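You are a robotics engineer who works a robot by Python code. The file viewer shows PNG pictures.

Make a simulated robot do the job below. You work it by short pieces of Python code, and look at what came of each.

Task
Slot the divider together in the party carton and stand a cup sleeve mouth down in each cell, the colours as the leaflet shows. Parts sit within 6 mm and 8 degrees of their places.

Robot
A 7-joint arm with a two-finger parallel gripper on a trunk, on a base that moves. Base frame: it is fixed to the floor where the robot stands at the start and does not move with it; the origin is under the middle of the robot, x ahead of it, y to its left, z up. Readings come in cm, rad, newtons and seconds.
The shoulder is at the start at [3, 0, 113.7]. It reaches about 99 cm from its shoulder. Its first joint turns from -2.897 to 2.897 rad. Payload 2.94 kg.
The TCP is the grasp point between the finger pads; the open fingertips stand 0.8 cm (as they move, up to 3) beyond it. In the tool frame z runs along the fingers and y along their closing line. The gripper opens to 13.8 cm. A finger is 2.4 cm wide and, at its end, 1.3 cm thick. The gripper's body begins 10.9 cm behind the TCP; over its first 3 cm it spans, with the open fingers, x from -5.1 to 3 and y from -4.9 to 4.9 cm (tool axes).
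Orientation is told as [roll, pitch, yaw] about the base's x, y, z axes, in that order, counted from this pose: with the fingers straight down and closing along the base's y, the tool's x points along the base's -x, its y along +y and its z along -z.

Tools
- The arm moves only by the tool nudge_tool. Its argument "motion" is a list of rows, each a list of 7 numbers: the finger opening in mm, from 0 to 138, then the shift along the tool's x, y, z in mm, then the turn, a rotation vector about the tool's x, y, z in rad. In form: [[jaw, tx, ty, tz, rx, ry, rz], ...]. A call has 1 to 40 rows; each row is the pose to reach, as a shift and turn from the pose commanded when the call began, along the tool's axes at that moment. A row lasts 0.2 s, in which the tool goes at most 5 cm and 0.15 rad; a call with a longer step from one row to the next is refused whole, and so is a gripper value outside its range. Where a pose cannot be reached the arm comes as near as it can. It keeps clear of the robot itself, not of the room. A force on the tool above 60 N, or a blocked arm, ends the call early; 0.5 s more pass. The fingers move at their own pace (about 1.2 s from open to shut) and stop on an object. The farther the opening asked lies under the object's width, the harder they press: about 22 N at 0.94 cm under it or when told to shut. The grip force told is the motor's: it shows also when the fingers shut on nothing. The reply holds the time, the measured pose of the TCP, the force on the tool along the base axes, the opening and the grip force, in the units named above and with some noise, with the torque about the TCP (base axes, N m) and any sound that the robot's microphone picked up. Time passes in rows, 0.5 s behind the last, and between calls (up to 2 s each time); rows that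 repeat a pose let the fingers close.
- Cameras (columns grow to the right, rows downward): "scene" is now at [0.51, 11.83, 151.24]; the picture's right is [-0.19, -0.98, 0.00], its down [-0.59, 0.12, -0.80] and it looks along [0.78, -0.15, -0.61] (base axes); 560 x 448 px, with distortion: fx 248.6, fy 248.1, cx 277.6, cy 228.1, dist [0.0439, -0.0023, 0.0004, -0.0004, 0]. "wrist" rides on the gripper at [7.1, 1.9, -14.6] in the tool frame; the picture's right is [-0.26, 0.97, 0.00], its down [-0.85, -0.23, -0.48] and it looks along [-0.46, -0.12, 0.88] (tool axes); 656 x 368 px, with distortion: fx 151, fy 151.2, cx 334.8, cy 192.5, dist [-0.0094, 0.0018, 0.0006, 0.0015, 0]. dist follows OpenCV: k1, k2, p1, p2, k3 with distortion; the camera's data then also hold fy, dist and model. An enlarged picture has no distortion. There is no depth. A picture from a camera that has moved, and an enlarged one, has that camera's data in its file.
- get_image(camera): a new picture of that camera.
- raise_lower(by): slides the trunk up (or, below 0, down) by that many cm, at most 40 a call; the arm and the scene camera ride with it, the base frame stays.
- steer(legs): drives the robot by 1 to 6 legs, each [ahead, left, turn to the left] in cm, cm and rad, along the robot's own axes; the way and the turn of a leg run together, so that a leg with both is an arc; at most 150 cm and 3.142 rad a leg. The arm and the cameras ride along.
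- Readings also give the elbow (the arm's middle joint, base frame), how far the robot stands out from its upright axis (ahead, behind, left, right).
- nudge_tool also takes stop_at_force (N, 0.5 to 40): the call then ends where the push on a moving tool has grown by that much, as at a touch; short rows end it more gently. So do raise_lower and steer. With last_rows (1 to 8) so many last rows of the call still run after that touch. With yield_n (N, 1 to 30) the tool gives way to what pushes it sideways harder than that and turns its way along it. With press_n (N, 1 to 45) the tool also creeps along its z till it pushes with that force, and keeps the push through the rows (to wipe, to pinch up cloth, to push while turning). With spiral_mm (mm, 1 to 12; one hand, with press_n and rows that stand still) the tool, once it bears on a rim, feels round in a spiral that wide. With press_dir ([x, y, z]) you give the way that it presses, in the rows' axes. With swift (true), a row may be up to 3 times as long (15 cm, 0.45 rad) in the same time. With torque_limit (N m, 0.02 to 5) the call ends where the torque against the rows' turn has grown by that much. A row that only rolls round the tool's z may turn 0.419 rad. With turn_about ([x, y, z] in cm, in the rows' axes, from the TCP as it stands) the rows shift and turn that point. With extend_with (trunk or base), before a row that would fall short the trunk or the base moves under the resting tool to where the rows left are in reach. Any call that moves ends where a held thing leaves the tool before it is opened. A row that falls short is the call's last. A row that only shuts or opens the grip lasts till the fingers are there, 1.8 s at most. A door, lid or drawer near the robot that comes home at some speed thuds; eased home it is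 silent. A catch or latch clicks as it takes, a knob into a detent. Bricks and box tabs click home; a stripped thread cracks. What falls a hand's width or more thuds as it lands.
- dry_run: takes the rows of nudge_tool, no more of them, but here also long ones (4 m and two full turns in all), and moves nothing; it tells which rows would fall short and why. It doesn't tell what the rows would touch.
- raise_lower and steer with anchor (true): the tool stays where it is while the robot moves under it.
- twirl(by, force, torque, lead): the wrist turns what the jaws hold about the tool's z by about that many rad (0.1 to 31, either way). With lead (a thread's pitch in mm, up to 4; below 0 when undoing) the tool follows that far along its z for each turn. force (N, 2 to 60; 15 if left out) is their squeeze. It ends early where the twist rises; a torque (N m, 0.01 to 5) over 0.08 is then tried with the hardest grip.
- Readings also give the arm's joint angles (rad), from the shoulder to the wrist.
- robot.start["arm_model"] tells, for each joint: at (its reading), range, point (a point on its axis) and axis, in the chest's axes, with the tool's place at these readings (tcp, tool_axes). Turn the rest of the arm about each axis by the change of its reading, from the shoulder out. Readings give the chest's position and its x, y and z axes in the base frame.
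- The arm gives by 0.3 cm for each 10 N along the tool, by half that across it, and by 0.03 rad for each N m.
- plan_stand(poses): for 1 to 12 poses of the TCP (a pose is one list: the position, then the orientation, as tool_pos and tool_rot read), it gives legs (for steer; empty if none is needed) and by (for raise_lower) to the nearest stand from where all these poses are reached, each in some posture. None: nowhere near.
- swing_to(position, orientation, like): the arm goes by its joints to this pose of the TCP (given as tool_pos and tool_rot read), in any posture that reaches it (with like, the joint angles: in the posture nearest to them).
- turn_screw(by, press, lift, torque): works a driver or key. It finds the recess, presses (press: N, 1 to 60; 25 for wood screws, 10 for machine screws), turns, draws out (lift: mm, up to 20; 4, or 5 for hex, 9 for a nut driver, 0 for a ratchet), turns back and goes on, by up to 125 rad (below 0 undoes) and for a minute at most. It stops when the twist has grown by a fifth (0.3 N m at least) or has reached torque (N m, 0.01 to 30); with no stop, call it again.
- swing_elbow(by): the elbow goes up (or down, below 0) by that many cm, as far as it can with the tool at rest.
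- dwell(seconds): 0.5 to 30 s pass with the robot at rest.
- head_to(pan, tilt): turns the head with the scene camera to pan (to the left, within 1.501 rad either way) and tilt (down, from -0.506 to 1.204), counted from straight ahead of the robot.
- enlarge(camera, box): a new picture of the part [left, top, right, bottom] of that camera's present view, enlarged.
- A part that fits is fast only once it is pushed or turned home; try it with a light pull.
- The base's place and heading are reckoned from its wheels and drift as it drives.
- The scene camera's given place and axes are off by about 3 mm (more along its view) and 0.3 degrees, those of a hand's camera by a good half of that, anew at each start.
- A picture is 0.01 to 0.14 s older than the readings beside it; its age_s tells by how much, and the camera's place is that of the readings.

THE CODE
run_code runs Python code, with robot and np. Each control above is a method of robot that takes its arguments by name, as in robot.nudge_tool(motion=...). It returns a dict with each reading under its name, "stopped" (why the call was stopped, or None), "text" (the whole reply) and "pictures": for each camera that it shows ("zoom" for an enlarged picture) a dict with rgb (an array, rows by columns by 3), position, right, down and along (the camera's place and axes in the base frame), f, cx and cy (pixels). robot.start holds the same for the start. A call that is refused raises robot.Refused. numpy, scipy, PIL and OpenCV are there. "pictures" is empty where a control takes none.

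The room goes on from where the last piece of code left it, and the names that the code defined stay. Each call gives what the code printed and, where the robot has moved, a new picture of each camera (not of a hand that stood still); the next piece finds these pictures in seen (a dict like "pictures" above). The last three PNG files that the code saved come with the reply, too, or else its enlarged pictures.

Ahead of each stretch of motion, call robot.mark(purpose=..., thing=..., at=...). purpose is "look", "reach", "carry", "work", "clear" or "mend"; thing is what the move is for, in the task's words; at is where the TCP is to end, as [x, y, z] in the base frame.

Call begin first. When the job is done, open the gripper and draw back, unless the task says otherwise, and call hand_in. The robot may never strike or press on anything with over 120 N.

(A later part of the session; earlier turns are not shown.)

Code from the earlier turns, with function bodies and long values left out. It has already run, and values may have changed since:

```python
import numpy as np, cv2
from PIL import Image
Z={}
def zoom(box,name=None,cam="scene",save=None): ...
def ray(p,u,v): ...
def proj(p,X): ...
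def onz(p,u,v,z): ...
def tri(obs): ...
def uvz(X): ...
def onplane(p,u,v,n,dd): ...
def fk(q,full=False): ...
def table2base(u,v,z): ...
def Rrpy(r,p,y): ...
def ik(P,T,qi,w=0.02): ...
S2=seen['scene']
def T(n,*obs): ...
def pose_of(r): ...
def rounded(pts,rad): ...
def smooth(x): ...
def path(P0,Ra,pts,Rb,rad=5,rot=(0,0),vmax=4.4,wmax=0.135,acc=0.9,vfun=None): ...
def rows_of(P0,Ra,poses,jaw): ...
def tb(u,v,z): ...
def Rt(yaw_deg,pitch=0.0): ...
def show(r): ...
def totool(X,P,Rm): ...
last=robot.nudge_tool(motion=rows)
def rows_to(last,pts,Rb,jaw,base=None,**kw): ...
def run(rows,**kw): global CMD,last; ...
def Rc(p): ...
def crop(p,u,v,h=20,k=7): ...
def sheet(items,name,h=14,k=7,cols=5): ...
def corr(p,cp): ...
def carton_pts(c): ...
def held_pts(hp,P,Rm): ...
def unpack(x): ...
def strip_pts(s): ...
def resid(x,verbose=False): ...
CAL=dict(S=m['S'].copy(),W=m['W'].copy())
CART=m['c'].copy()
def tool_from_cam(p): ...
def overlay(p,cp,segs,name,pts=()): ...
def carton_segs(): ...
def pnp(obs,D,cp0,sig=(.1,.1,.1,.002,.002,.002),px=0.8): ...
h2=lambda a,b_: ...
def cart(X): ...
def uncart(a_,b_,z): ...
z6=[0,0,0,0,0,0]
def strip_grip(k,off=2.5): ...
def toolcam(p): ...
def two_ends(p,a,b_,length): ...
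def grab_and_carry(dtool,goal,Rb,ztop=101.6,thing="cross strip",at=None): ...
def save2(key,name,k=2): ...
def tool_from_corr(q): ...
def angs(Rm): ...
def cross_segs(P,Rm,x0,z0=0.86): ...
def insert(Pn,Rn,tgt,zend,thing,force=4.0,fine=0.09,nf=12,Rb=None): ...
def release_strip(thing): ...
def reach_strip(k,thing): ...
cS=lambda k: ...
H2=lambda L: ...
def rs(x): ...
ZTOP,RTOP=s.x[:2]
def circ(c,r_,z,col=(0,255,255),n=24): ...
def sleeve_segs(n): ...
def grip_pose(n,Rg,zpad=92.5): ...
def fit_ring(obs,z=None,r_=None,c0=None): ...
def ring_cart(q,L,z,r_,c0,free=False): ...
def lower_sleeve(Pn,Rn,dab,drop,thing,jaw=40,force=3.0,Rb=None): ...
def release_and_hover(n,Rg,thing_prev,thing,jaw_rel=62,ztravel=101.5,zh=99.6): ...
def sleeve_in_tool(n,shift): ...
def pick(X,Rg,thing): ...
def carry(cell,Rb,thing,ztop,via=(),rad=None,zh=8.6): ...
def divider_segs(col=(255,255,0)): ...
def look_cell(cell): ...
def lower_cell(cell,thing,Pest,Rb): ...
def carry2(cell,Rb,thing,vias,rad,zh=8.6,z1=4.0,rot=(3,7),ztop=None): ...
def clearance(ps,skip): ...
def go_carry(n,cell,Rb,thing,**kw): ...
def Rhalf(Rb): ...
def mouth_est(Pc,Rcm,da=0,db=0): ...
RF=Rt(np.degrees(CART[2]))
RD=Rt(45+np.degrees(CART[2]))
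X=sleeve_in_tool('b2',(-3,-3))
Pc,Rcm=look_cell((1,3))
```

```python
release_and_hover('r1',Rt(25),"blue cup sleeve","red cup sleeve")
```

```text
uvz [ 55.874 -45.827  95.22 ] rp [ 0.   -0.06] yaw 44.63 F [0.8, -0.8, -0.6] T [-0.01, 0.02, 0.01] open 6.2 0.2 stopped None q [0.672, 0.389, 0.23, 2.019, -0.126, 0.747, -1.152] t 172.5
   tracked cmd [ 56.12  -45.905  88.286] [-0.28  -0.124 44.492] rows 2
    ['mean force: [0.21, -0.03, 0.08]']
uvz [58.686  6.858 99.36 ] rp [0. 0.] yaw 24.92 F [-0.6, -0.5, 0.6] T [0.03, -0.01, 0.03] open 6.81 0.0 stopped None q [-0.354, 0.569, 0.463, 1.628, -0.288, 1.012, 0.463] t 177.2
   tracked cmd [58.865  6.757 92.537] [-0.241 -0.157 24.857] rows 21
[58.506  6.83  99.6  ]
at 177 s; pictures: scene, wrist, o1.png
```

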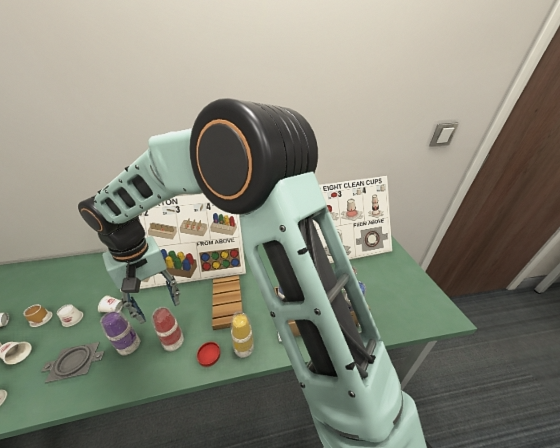

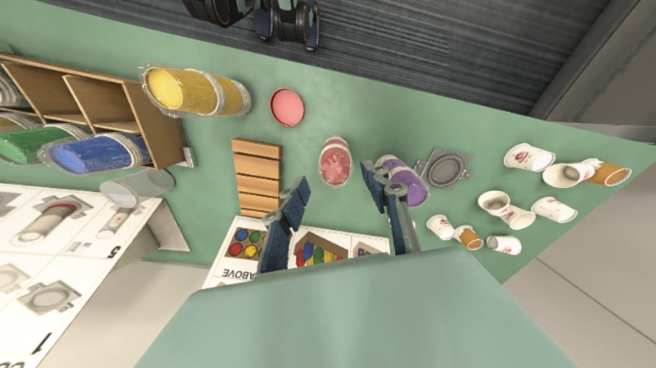

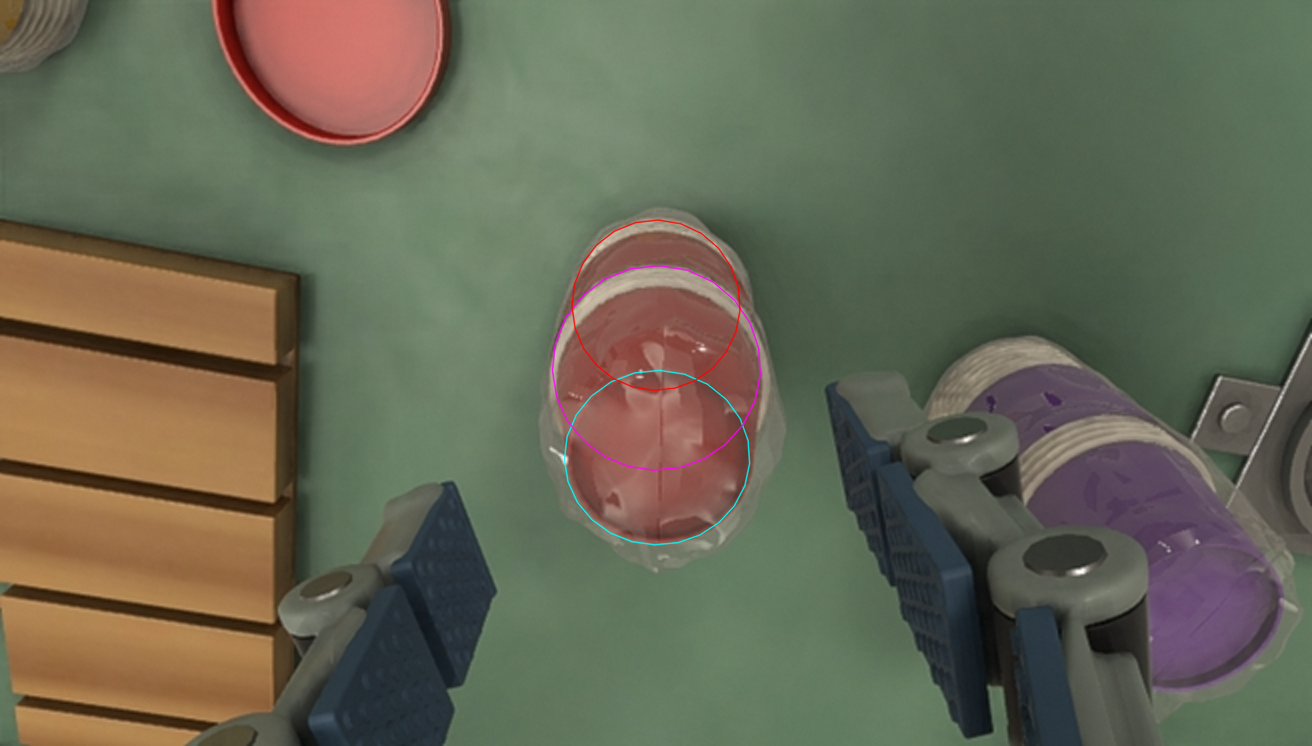

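```python
X=sleeve_in_tool('r1',(1,-2))
pick(X,Rt(25),"red cup sleeve")
go_carry('r1',(1,0),RF,"red cup sleeve",vias=[tb(60.8,-9,105.0),tb(56.4,-21.5,105.0)],rad=[(3,4),7,(6,3),(3,1.6)],z1=6,ztop=105.0,rot=(4,3))
Pc,Rcm=look_cell((1,0))
```

```text
sleeve [58.519  6.935 95.069] in tool [0.118 0.14  4.291]
uvz [58.647  6.787 94.87 ] rp [0. 0.] yaw 24.92 F [0.4, 0.6, -0.2] T [-0.01, -0.02, -0.02] open 4.79 13.4 stopped None q [-0.375, 0.632, 0.435, 1.669, -0.319, 0.913, 0.489] t 179.6
   tracked cmd [58.719  6.822 87.976] [-0.241 -0.157 24.933] rows 8
    ['mean force: [-0.12, 0.21, 0.04]']
clearance ((0.75, 'c00'), np.float64(90.60000000000001)) 18
uvz [ 56.081 -26.721 103.44 ] rp [ 0.   -0.23] yaw -0.63 F [-0.9, 1.1, -0.9] T [-0.03, -0.04, 0.01] open 4.79 13.3 stopped None q [0.209, 0.124, 0.211, 2.094, -0.033, 0.922, 0.021] t 183.5
   tracked cmd [ 56.244 -26.843  96.585] [-0.15  -0.245 -0.594] rows 18
cart [ -3.174   9.677 103.44 ] [ 0.    -0.229 -0.026]
tcp by camera reading [ -3.394   9.563 103.374] [-0.013 -0.025 -0.011]
at 184 s; pictures: scene, wrist, o1.png, o2.png
```

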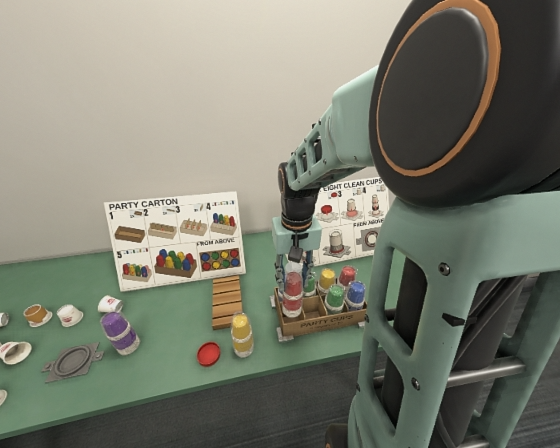

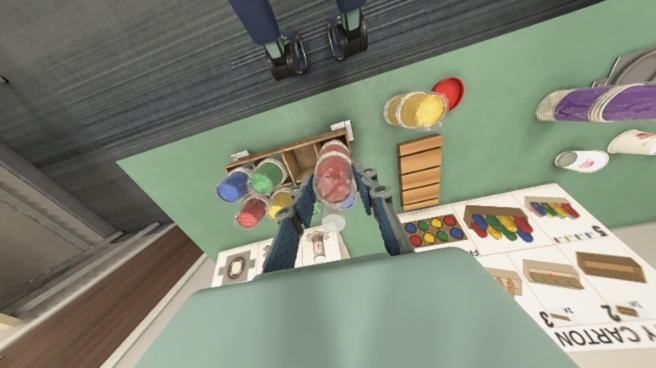

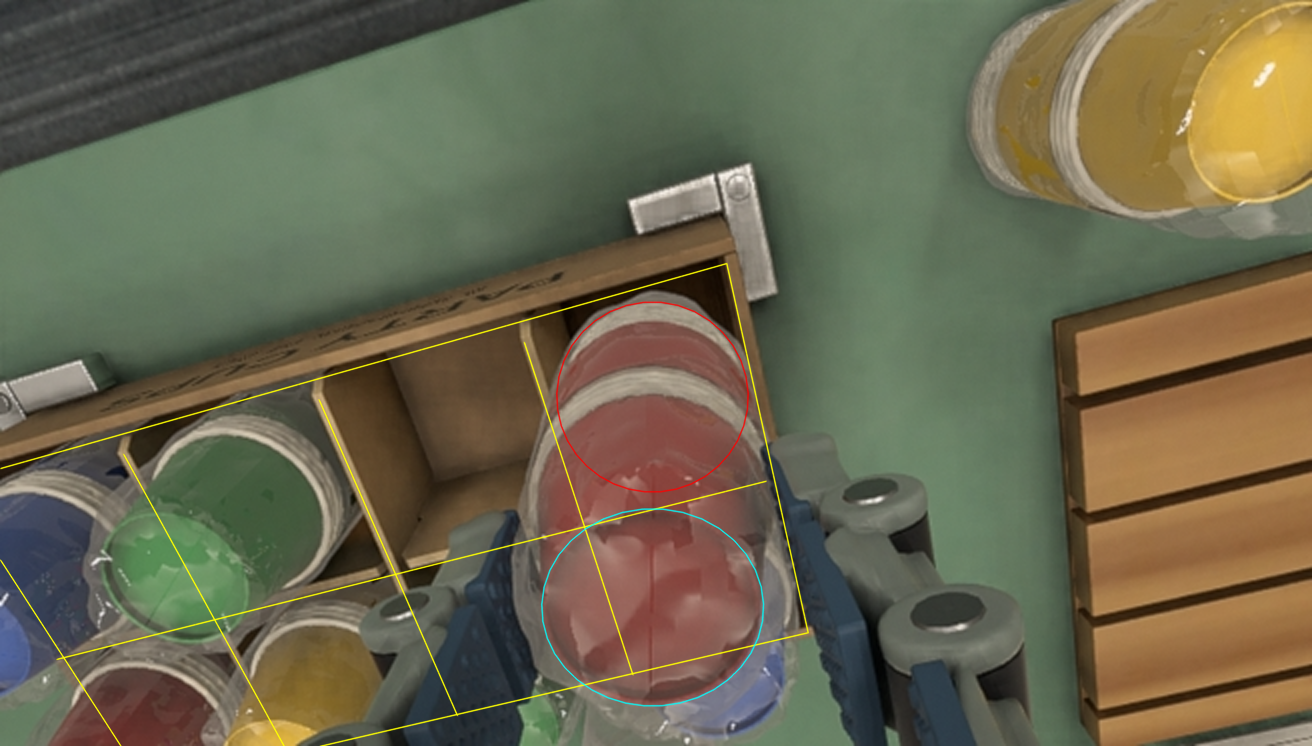

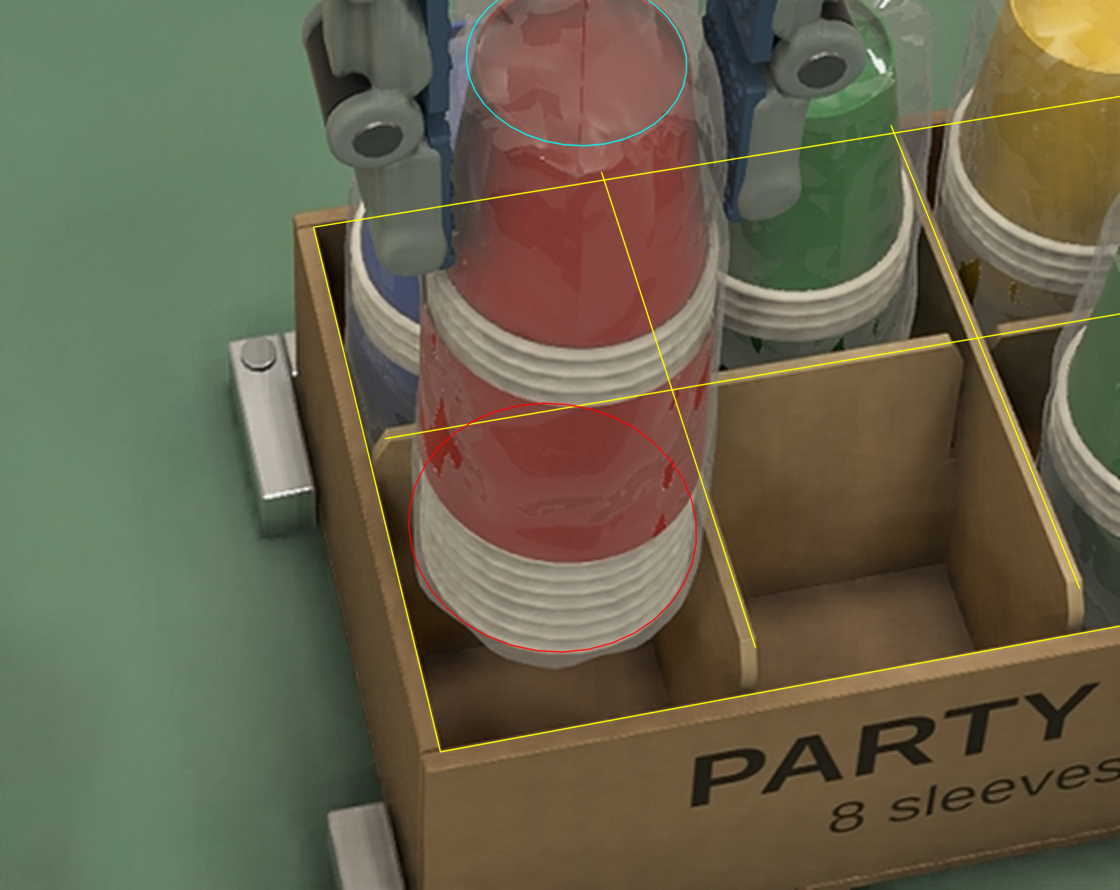

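```python
lower_cell((1,0),"red cup sleeve",uncart(-3.28,9.58,103.4),Rhalf(RF))
release_and_hover('y1',RD,"red cup sleeve","yellow cup sleeve")
```

```text
uvz [ 56.218 -26.894  95.18 ] rp [ 0.   -0.29] yaw -0.63 F [-0.6, 0.1, 0.4] T [-0.02, -0.02, 0.02] open 4.79 13.7 stopped stopped in row 16: the force on the tool changed by as much as was asked; the commanded pose now lies on the row's line, as far along as the tool got q [0.185, 0.283, 0.192, 2.176, -0.086, 0.684, 0.066] t 188.4
   tracked cmd [ 56.476 -26.948  87.646] [-0.15  -0.131 -0.581] rows 21
    ["stopped in row 16: the force on the tool changed by as much as was asked; the commanded pose now lies on the row's line, as far along as the tool got"]
cart [-3.036  9.506 95.18 ] [ 0.    -0.286 -0.026] expected z 95.14999999999999
uvz [ 56.277 -26.906  95.2  ] rp [0. 0.] yaw -0.57 F [0.0, -0.4, 0.7] T [-0.01, -0.03, 0.02] open 6.2 0.0 stopped None q [0.185, 0.288, 0.192, 2.168, -0.084, 0.693, 0.065] t 189.6
   tracked cmd [ 56.476 -26.948  87.646] [-0.15  -0.131 -0.581] rows 2
    ['mean force: [-0.02, 0.18, 0.01]']
uvz [ 52.534 -12.185  99.78 ] rp [ 0.06 -0.17] yaw 44.46 F [-1.3, -0.6, -0.8] T [-0.02, -0.02, 0.03] open 6.81 0.1 stopped None q [-0.002, 0.18, 0.421, 2.168, -0.101, 0.81, -0.302] t 192.8
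   tracked cmd [ 52.711 -12.411  91.999] [-0.199  0.013 44.388] rows 14
[ 52.52  -12.381  99.6  ]
at 193 s; pictures: scene, wrist, o1.png
```

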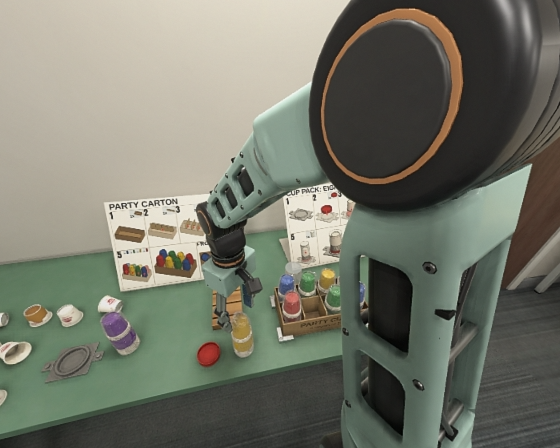

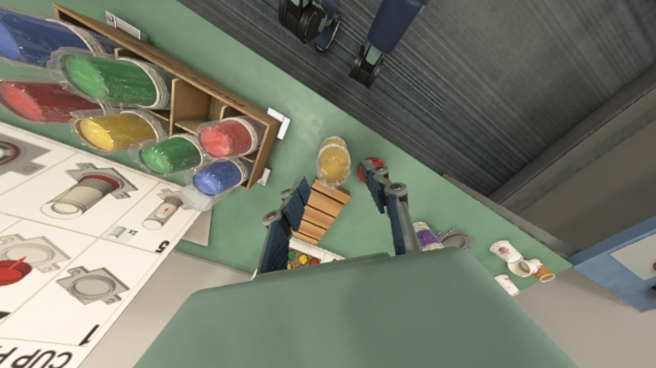

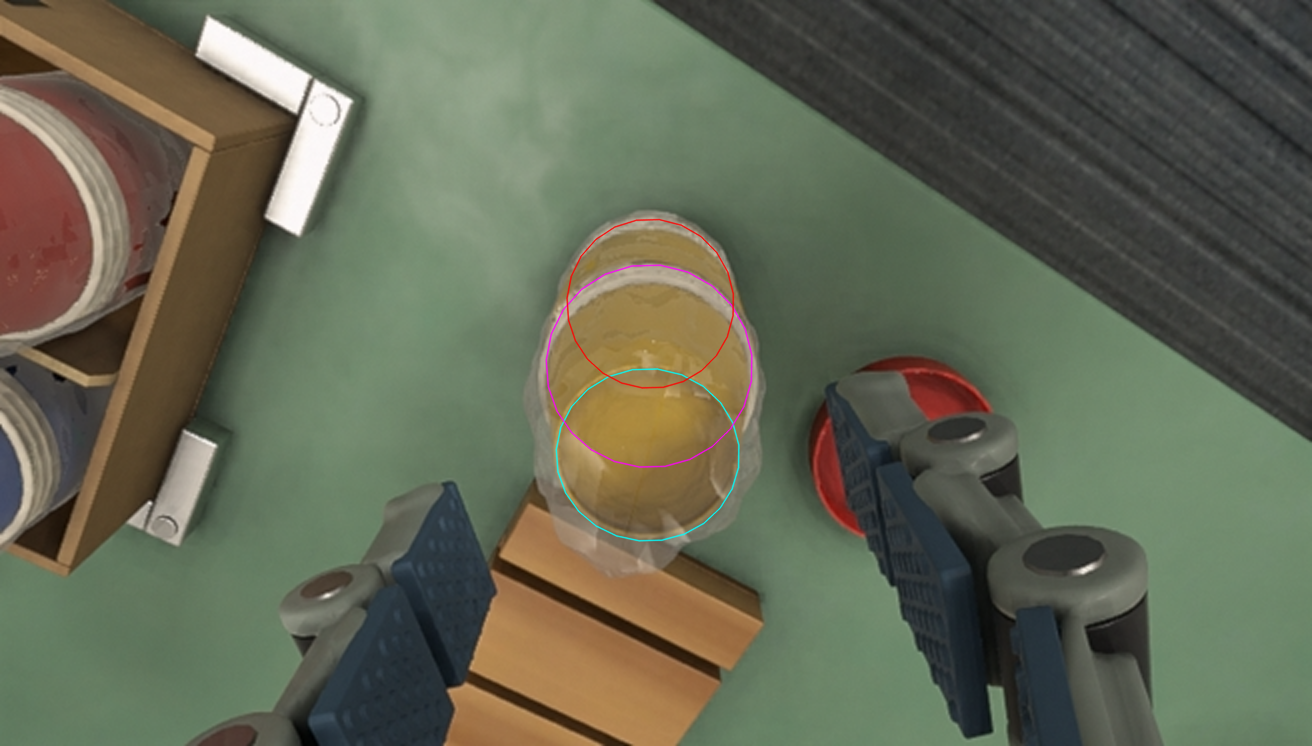

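```python
X=sleeve_in_tool('y1',(0,-1))
pick(X,RD,"yellow cup sleeve")
kw=dict(vias=[],rad=[(8,6.5),(3.5,4)],z1=16.5,ztop=111.3,rot=(4,3))
P0,Ra,hov,ps=carry2((1,1),RD,"",**kw); print(clearance(ps,'y1')); dr=robot.dry_run(motion=rows_of(P0,Ra,ps,40))['text']; print(dr)
assert 'every row is in reach' in dr
go_carry('y1',(1,1),RD,"yellow cup sleeve",**kw)
Pc,Rcm=look_cell((1,1))
```

```text
sleeve [ 52.566 -12.273  95.069] in tool [ 0.053 -0.091  4.711]
uvz [ 52.511 -12.487  94.6  ] rp [0.11 0.06] yaw 44.52 F [0.2, 0.3, 0.7] T [0.0, 0.01, -0.02] open 4.81 15.5 stopped None q [-0.033, 0.286, 0.391, 2.217, -0.173, 0.668, -0.241] t 195.0
   tracked cmd [ 52.747 -12.527  87.019] [-0.256  0.185 44.322] rows 8
    ['mean force: [0.02, -0.1, 0.5]']
((0.61, 'c10'), np.float64(90.6))
every row is in reach
clearance ((0.61, 'c10'), np.float64(90.6)) 21
uvz [ 56.109 -33.035 103.48 ] rp [-0.4   0.29] yaw 44.29 F [0.4, 0.9, -0.5] T [-0.02, 0.0, 0.02] open 4.81 16.1 stopped None q [0.284, 0.138, 0.126, 2.072, -0.031, 0.927, -0.923] t 199.5
   tracked cmd [ 56.268 -33.166  95.958] [-0.371  0.127 44.199] rows 21
cart [ -3.08    3.364 103.48 ] [-0.401  0.286 44.893]
tcp by camera reading [ -3.144   3.296 103.408] [-0.421  0.316 44.777]
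at 200 s; pictures: scene, wrist, o1.png, o2.png
```

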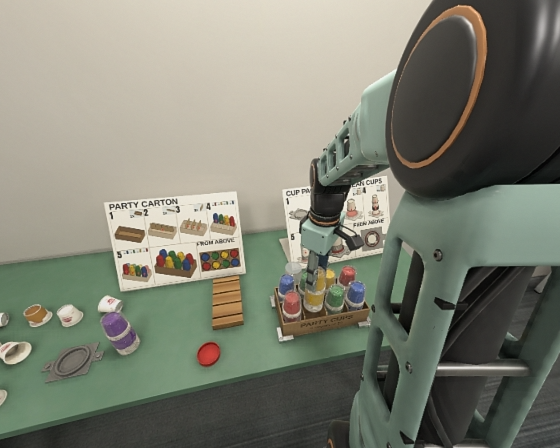

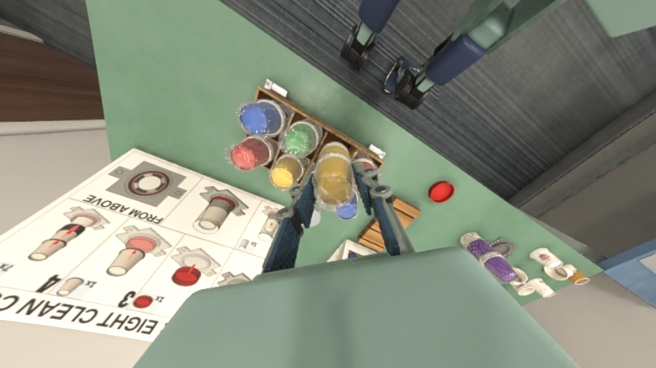

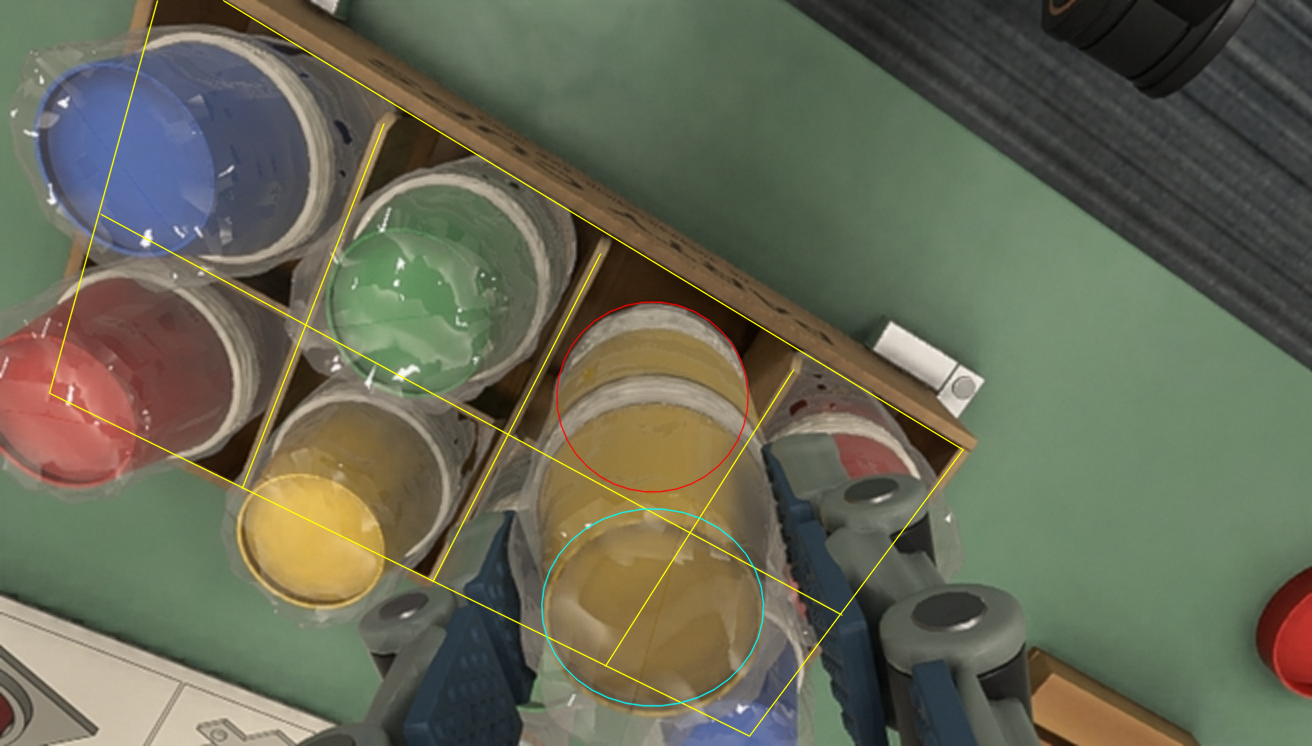

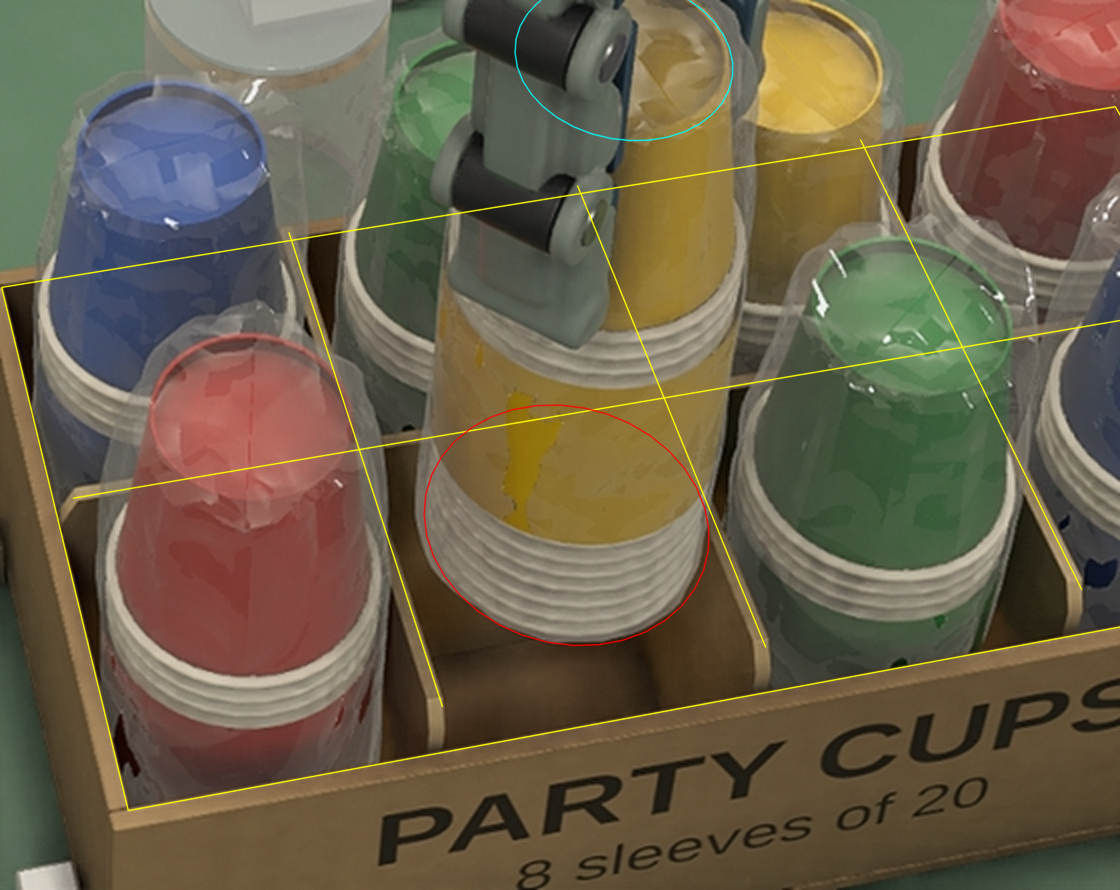

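```python
print(cart(Pc+Rcm@[0,0,12.7]))
lower_cell((1,1),"yellow cup sleeve",mouth_est(Pc,Rcm,0.03,0.0),Rhalf(RD))
zoom([270,255,375,345],'xs'); save2('xs','o2.png')
```

```text
[-3.129  3.18  90.709]
uvz [ 56.013 -33.115  95.06 ] rp [-0.23 -0.17] yaw 44.23 F [0.3, -0.4, 0.6] T [0.0, -0.01, -0.02] open 4.81 16.0 stopped stopped in row 19: the force on the tool changed by as much as was asked; the commanded pose now lies on the row's line, as far along as the tool got q [0.278, 0.295, 0.115, 2.161, -0.049, 0.684, -0.911] t 204.9
   tracked cmd [ 56.329 -33.154  86.978] [-0.171 -0.016 44.253] rows 21
    ["stopped in row 19: the force on the tool changed by as much as was asked; the commanded pose now lies on the row's line, as far along as the tool got"]
cart [-3.176  3.283 95.06 ] [-0.229 -0.172 44.836] expected z 95.14999999999999
at 205 s; pictures: scene, wrist, o2.png
```

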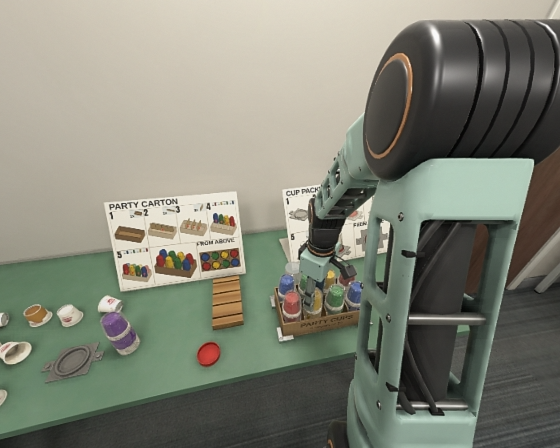

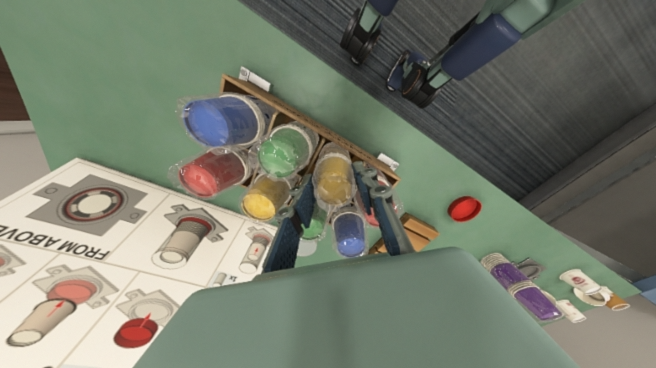

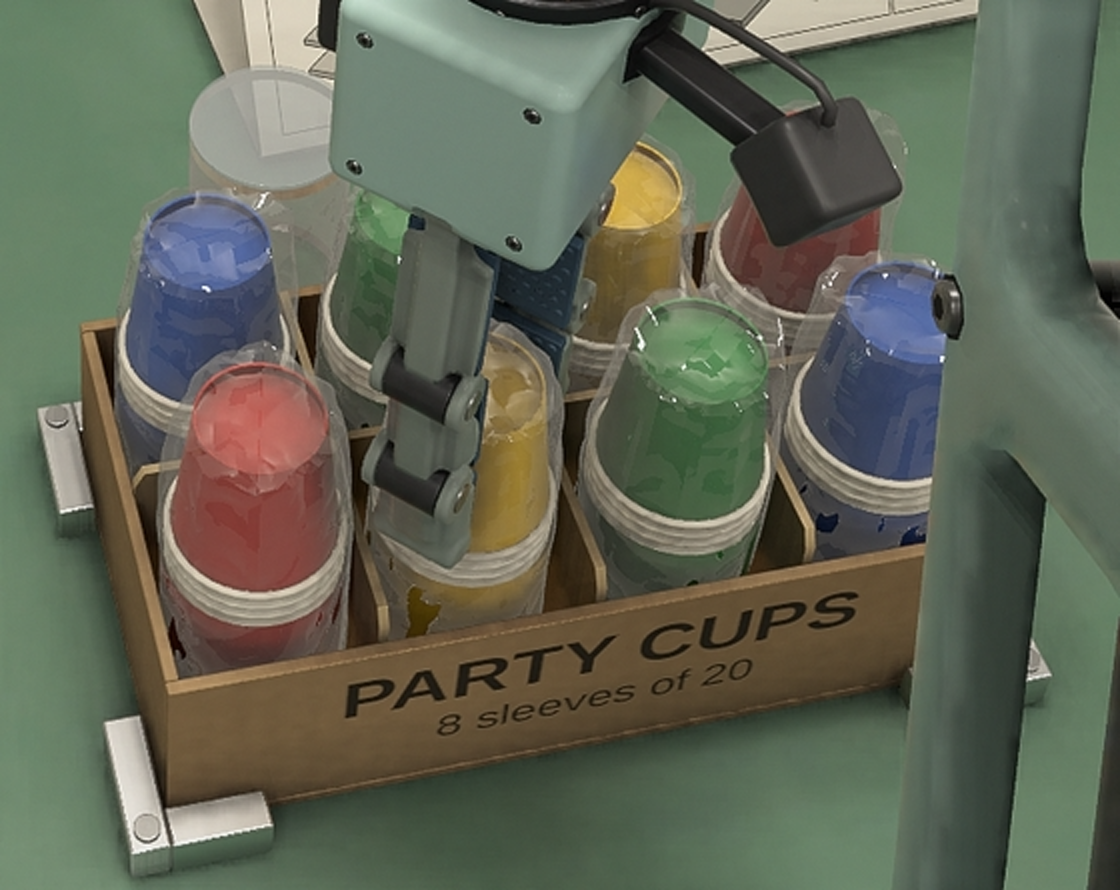

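```python
P0,Ra=pose_of(last); goal=tb(49,-55,110)
robot.mark(purpose="clear",thing="yellow cup sleeve",at=[float(x) for x in goal])
run([[53]+z6,[60]+z6])
P0,Ra=pose_of(last)
ps=path(P0,Ra,[P0+[0,0,10],goal],Rt(25),rad=[(4.5,7)],rot=(7,0),vfun=lambda a,b:0.8+0.7*a)
jaw=[60 if P[2]<100.5 else 138 for P,_ in ps]
run(rows_of(P0,Ra,ps,jaw))
zoom([262,255,382,345],'fs'); save2('fs','o1.png')
zoom([350,110,540,250],'fw',cam='wrist'); save2('fw','o2.png')
```

```text
uvz [ 56.013 -33.115  95.06 ] rp [-0.23 -0.17] yaw 44.23 F [0.6, -0.3, -0.2] T [-0.07, 0.04, -0.01] open 6.0 0.2 stopped None q [0.278, 0.295, 0.115, 2.161, -0.049, 0.684, -0.911] t 205.9
   tracked cmd [ 56.329 -33.154  86.978] [-0.171 -0.016 44.253] rows 2
    ['mean force: [0.07, 0.34, 0.13]']
uvz [ 49.206 -55.007 109.9  ] rp [0.   0.06] yaw 25.04 F [-0.1, -0.6, -0.7] T [-0.01, 0.02, 0.05] open 13.74 0.0 stopped None q [0.609, 0.166, -0.148, 1.834, 0.026, 1.143, -1.213] t 209.2
   tracked cmd [ 49.363 -55.023 101.962] [ 0.004  0.166 25.02 ] rows 15
at 209 s; pictures: scene, wrist, o1.png, o2.png
```

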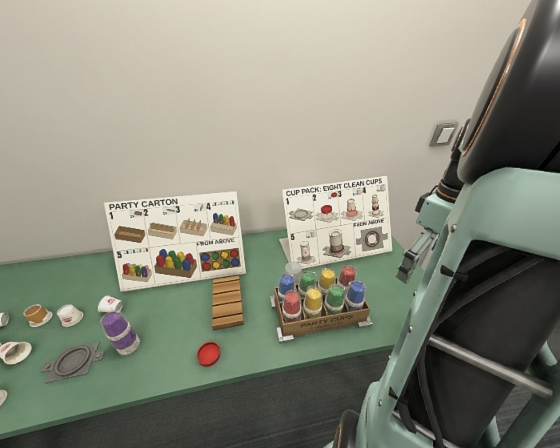

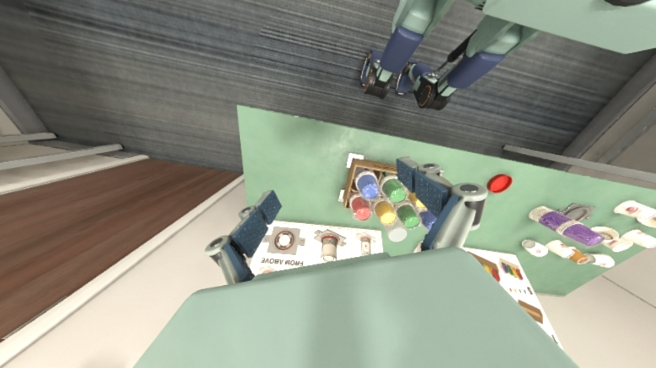

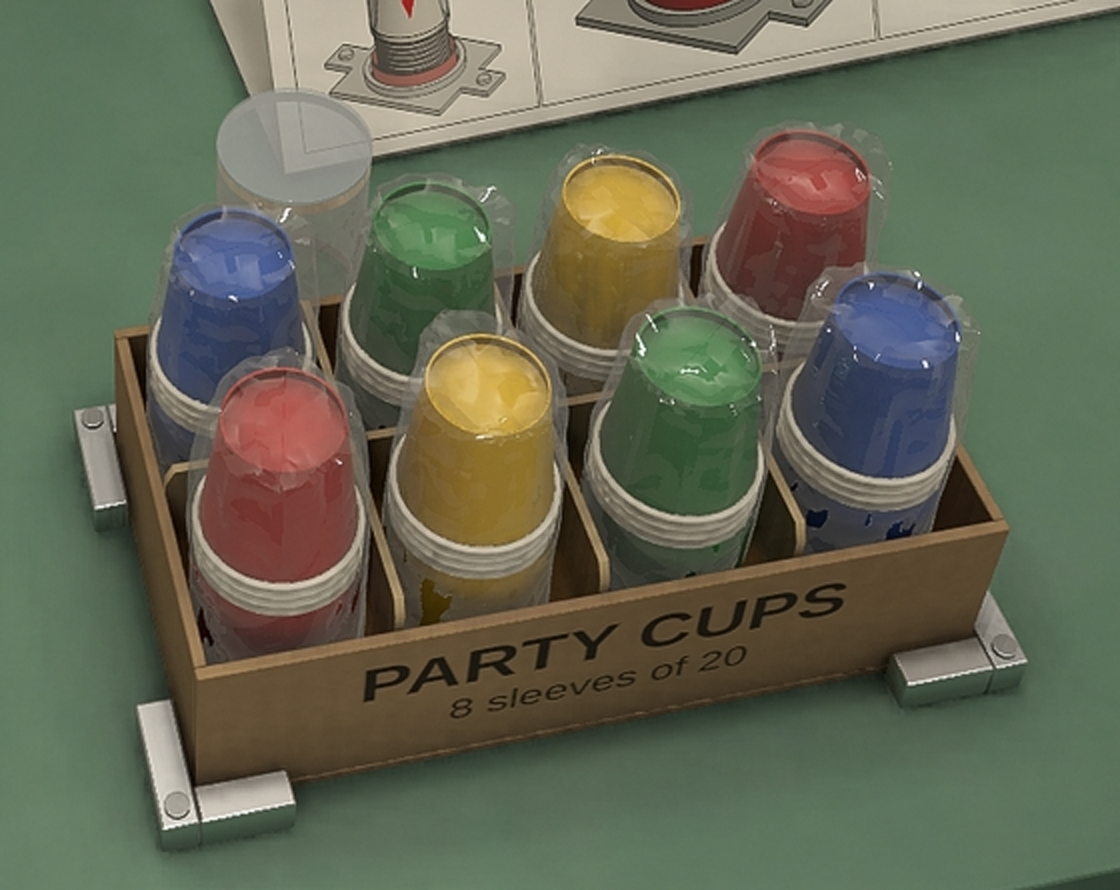

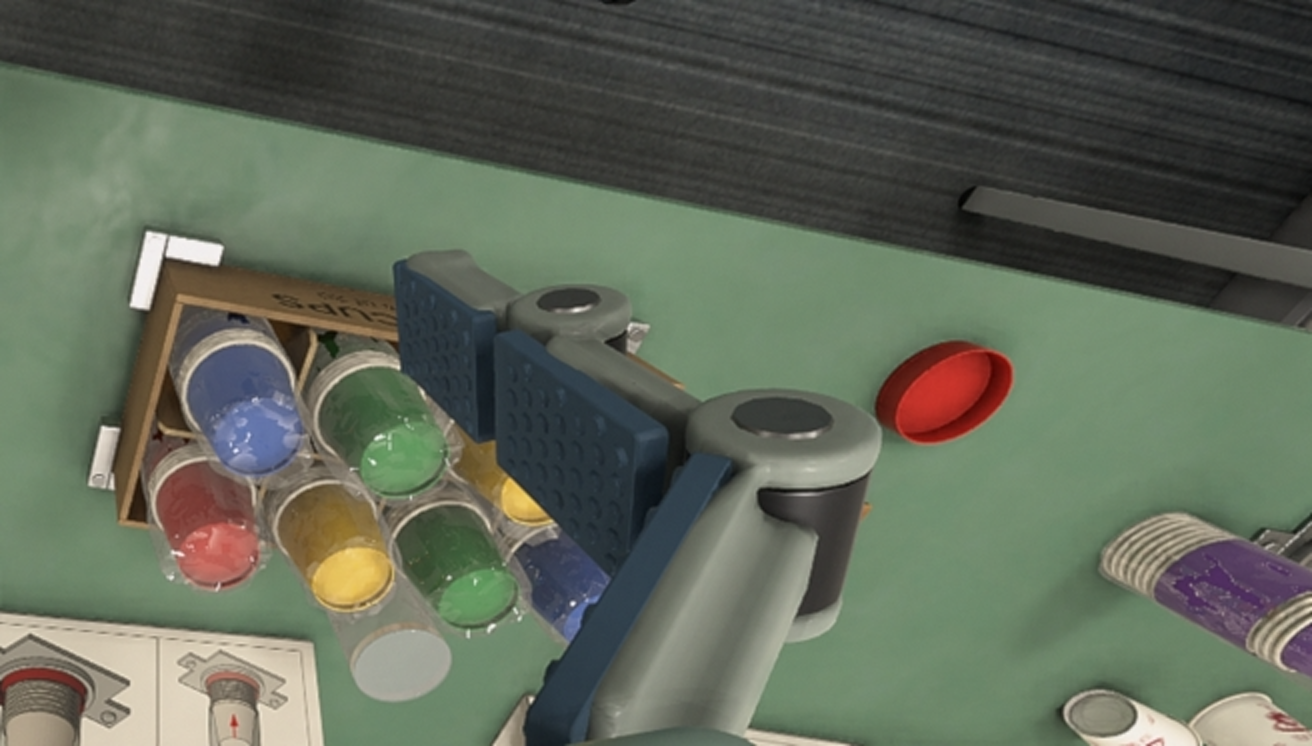

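```python
q=cS('fs')
for n,uv,nom in [('blue',(234,253),(3.15,9.47)),('green',(432,227),(3.15,3.16)),('yellow',(621,198),(3.15,-3.16)),('red',(811,171),(3.15,-9.47)),('red',(283,418),(-3.15,9.47)),('yellow',(488,383),(-3.15,3.16)),('green',(697,355),(-3.15,-3.16)),('blue',(897,320),(-3.15,-9.47))]:
    c_=cart(onz(q,*h2(*uv),ZTOP+0.33)); print(n,c_[:2],'off by mm',round(10*float(np.linalg.norm(c_[:2]-nom)),1))
qw=corr(Z['fw'],CAL['W'])
for n,a,b_ in [('blue front',(897,320),(257,436)),('green front',(697,355),(403,457)),('red back',(811,171),(217,555)),('yellow back',(621,198),(352,578)),('green back',(432,227),(476,598))]:
    X,er=tri([(q,*h2(*a)),(qw,*h2(*b_))]); print(n,cart(X),er)
A=S2['rgb'][170:410,0:400]; B=seen['scene']['rgb'][170:410,0:400]
Image.fromarray(cv2.resize(np.vstack([A,B]),None,fx=2,fy=2,interpolation=cv2.INTER_CUBIC)).save('o1.png')
zoom([195,240,250,280],'leaf'); Image.fromarray(Z['leaf']['rgb']).save('o2.png')
```

```text
blue [3.49  9.543] off by mm 3.5
green [3.283 3.228] off by mm 1.5
yellow [ 3.249 -2.996] off by mm 1.9
red [ 3.127 -9.376] off by mm 1.0
red [-2.824  9.551] off by mm 3.4
yellow [-2.814  3.37 ] off by mm 4.0
green [-3.071 -3.007] off by mm 1.7
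blue [-3.034 -9.386] off by mm 1.4
blue front [-3.03  -9.432 95.311] [0.05, 0.05]
green front [-3.136 -3.044 95.312] [0.11, 0.11]
red back [ 3.16  -9.418 95.312] [0.03, 0.03]
yellow back [ 3.223 -2.996 95.39 ] [0.03, 0.03]
green back [ 3.35   3.192 95.281] [0.02, 0.02]
at 209 s; pictures: o1.png, o2.png
```

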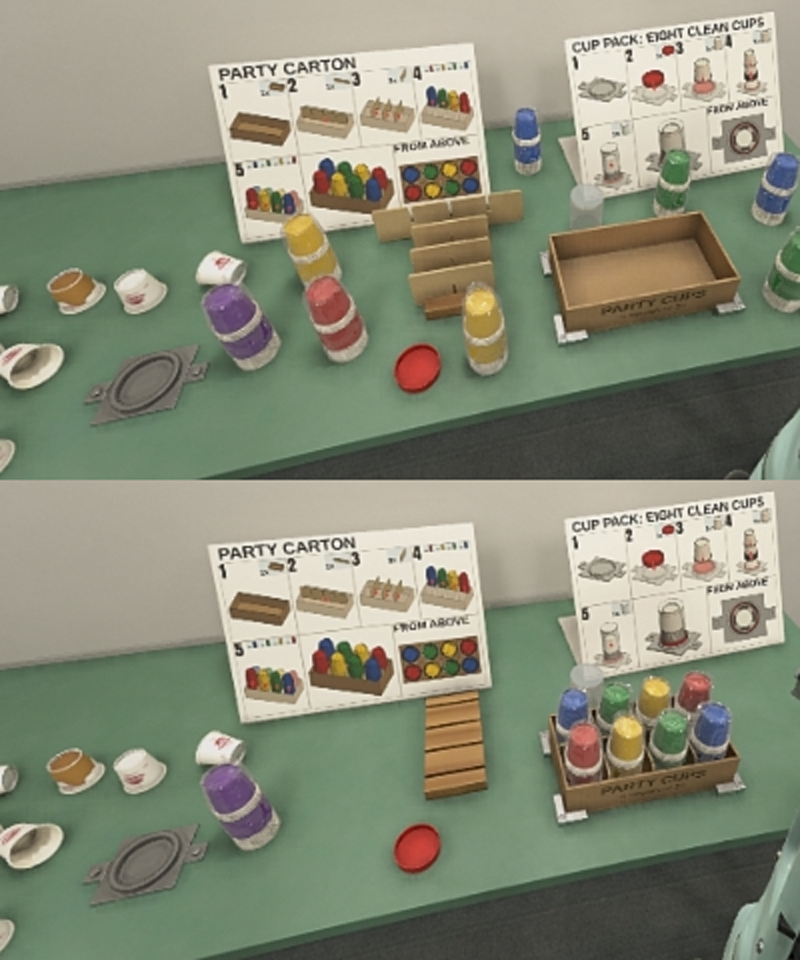

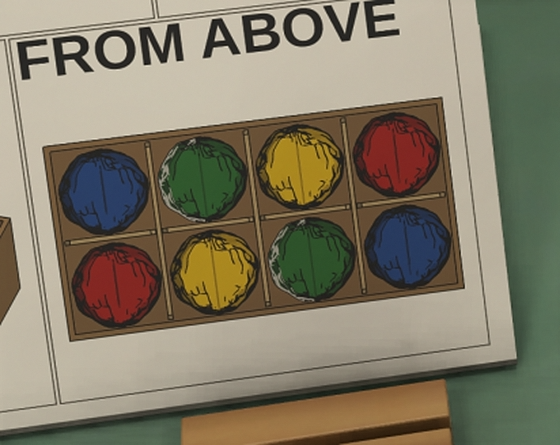

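Request:
hand_in()

```text
Handed in.
```

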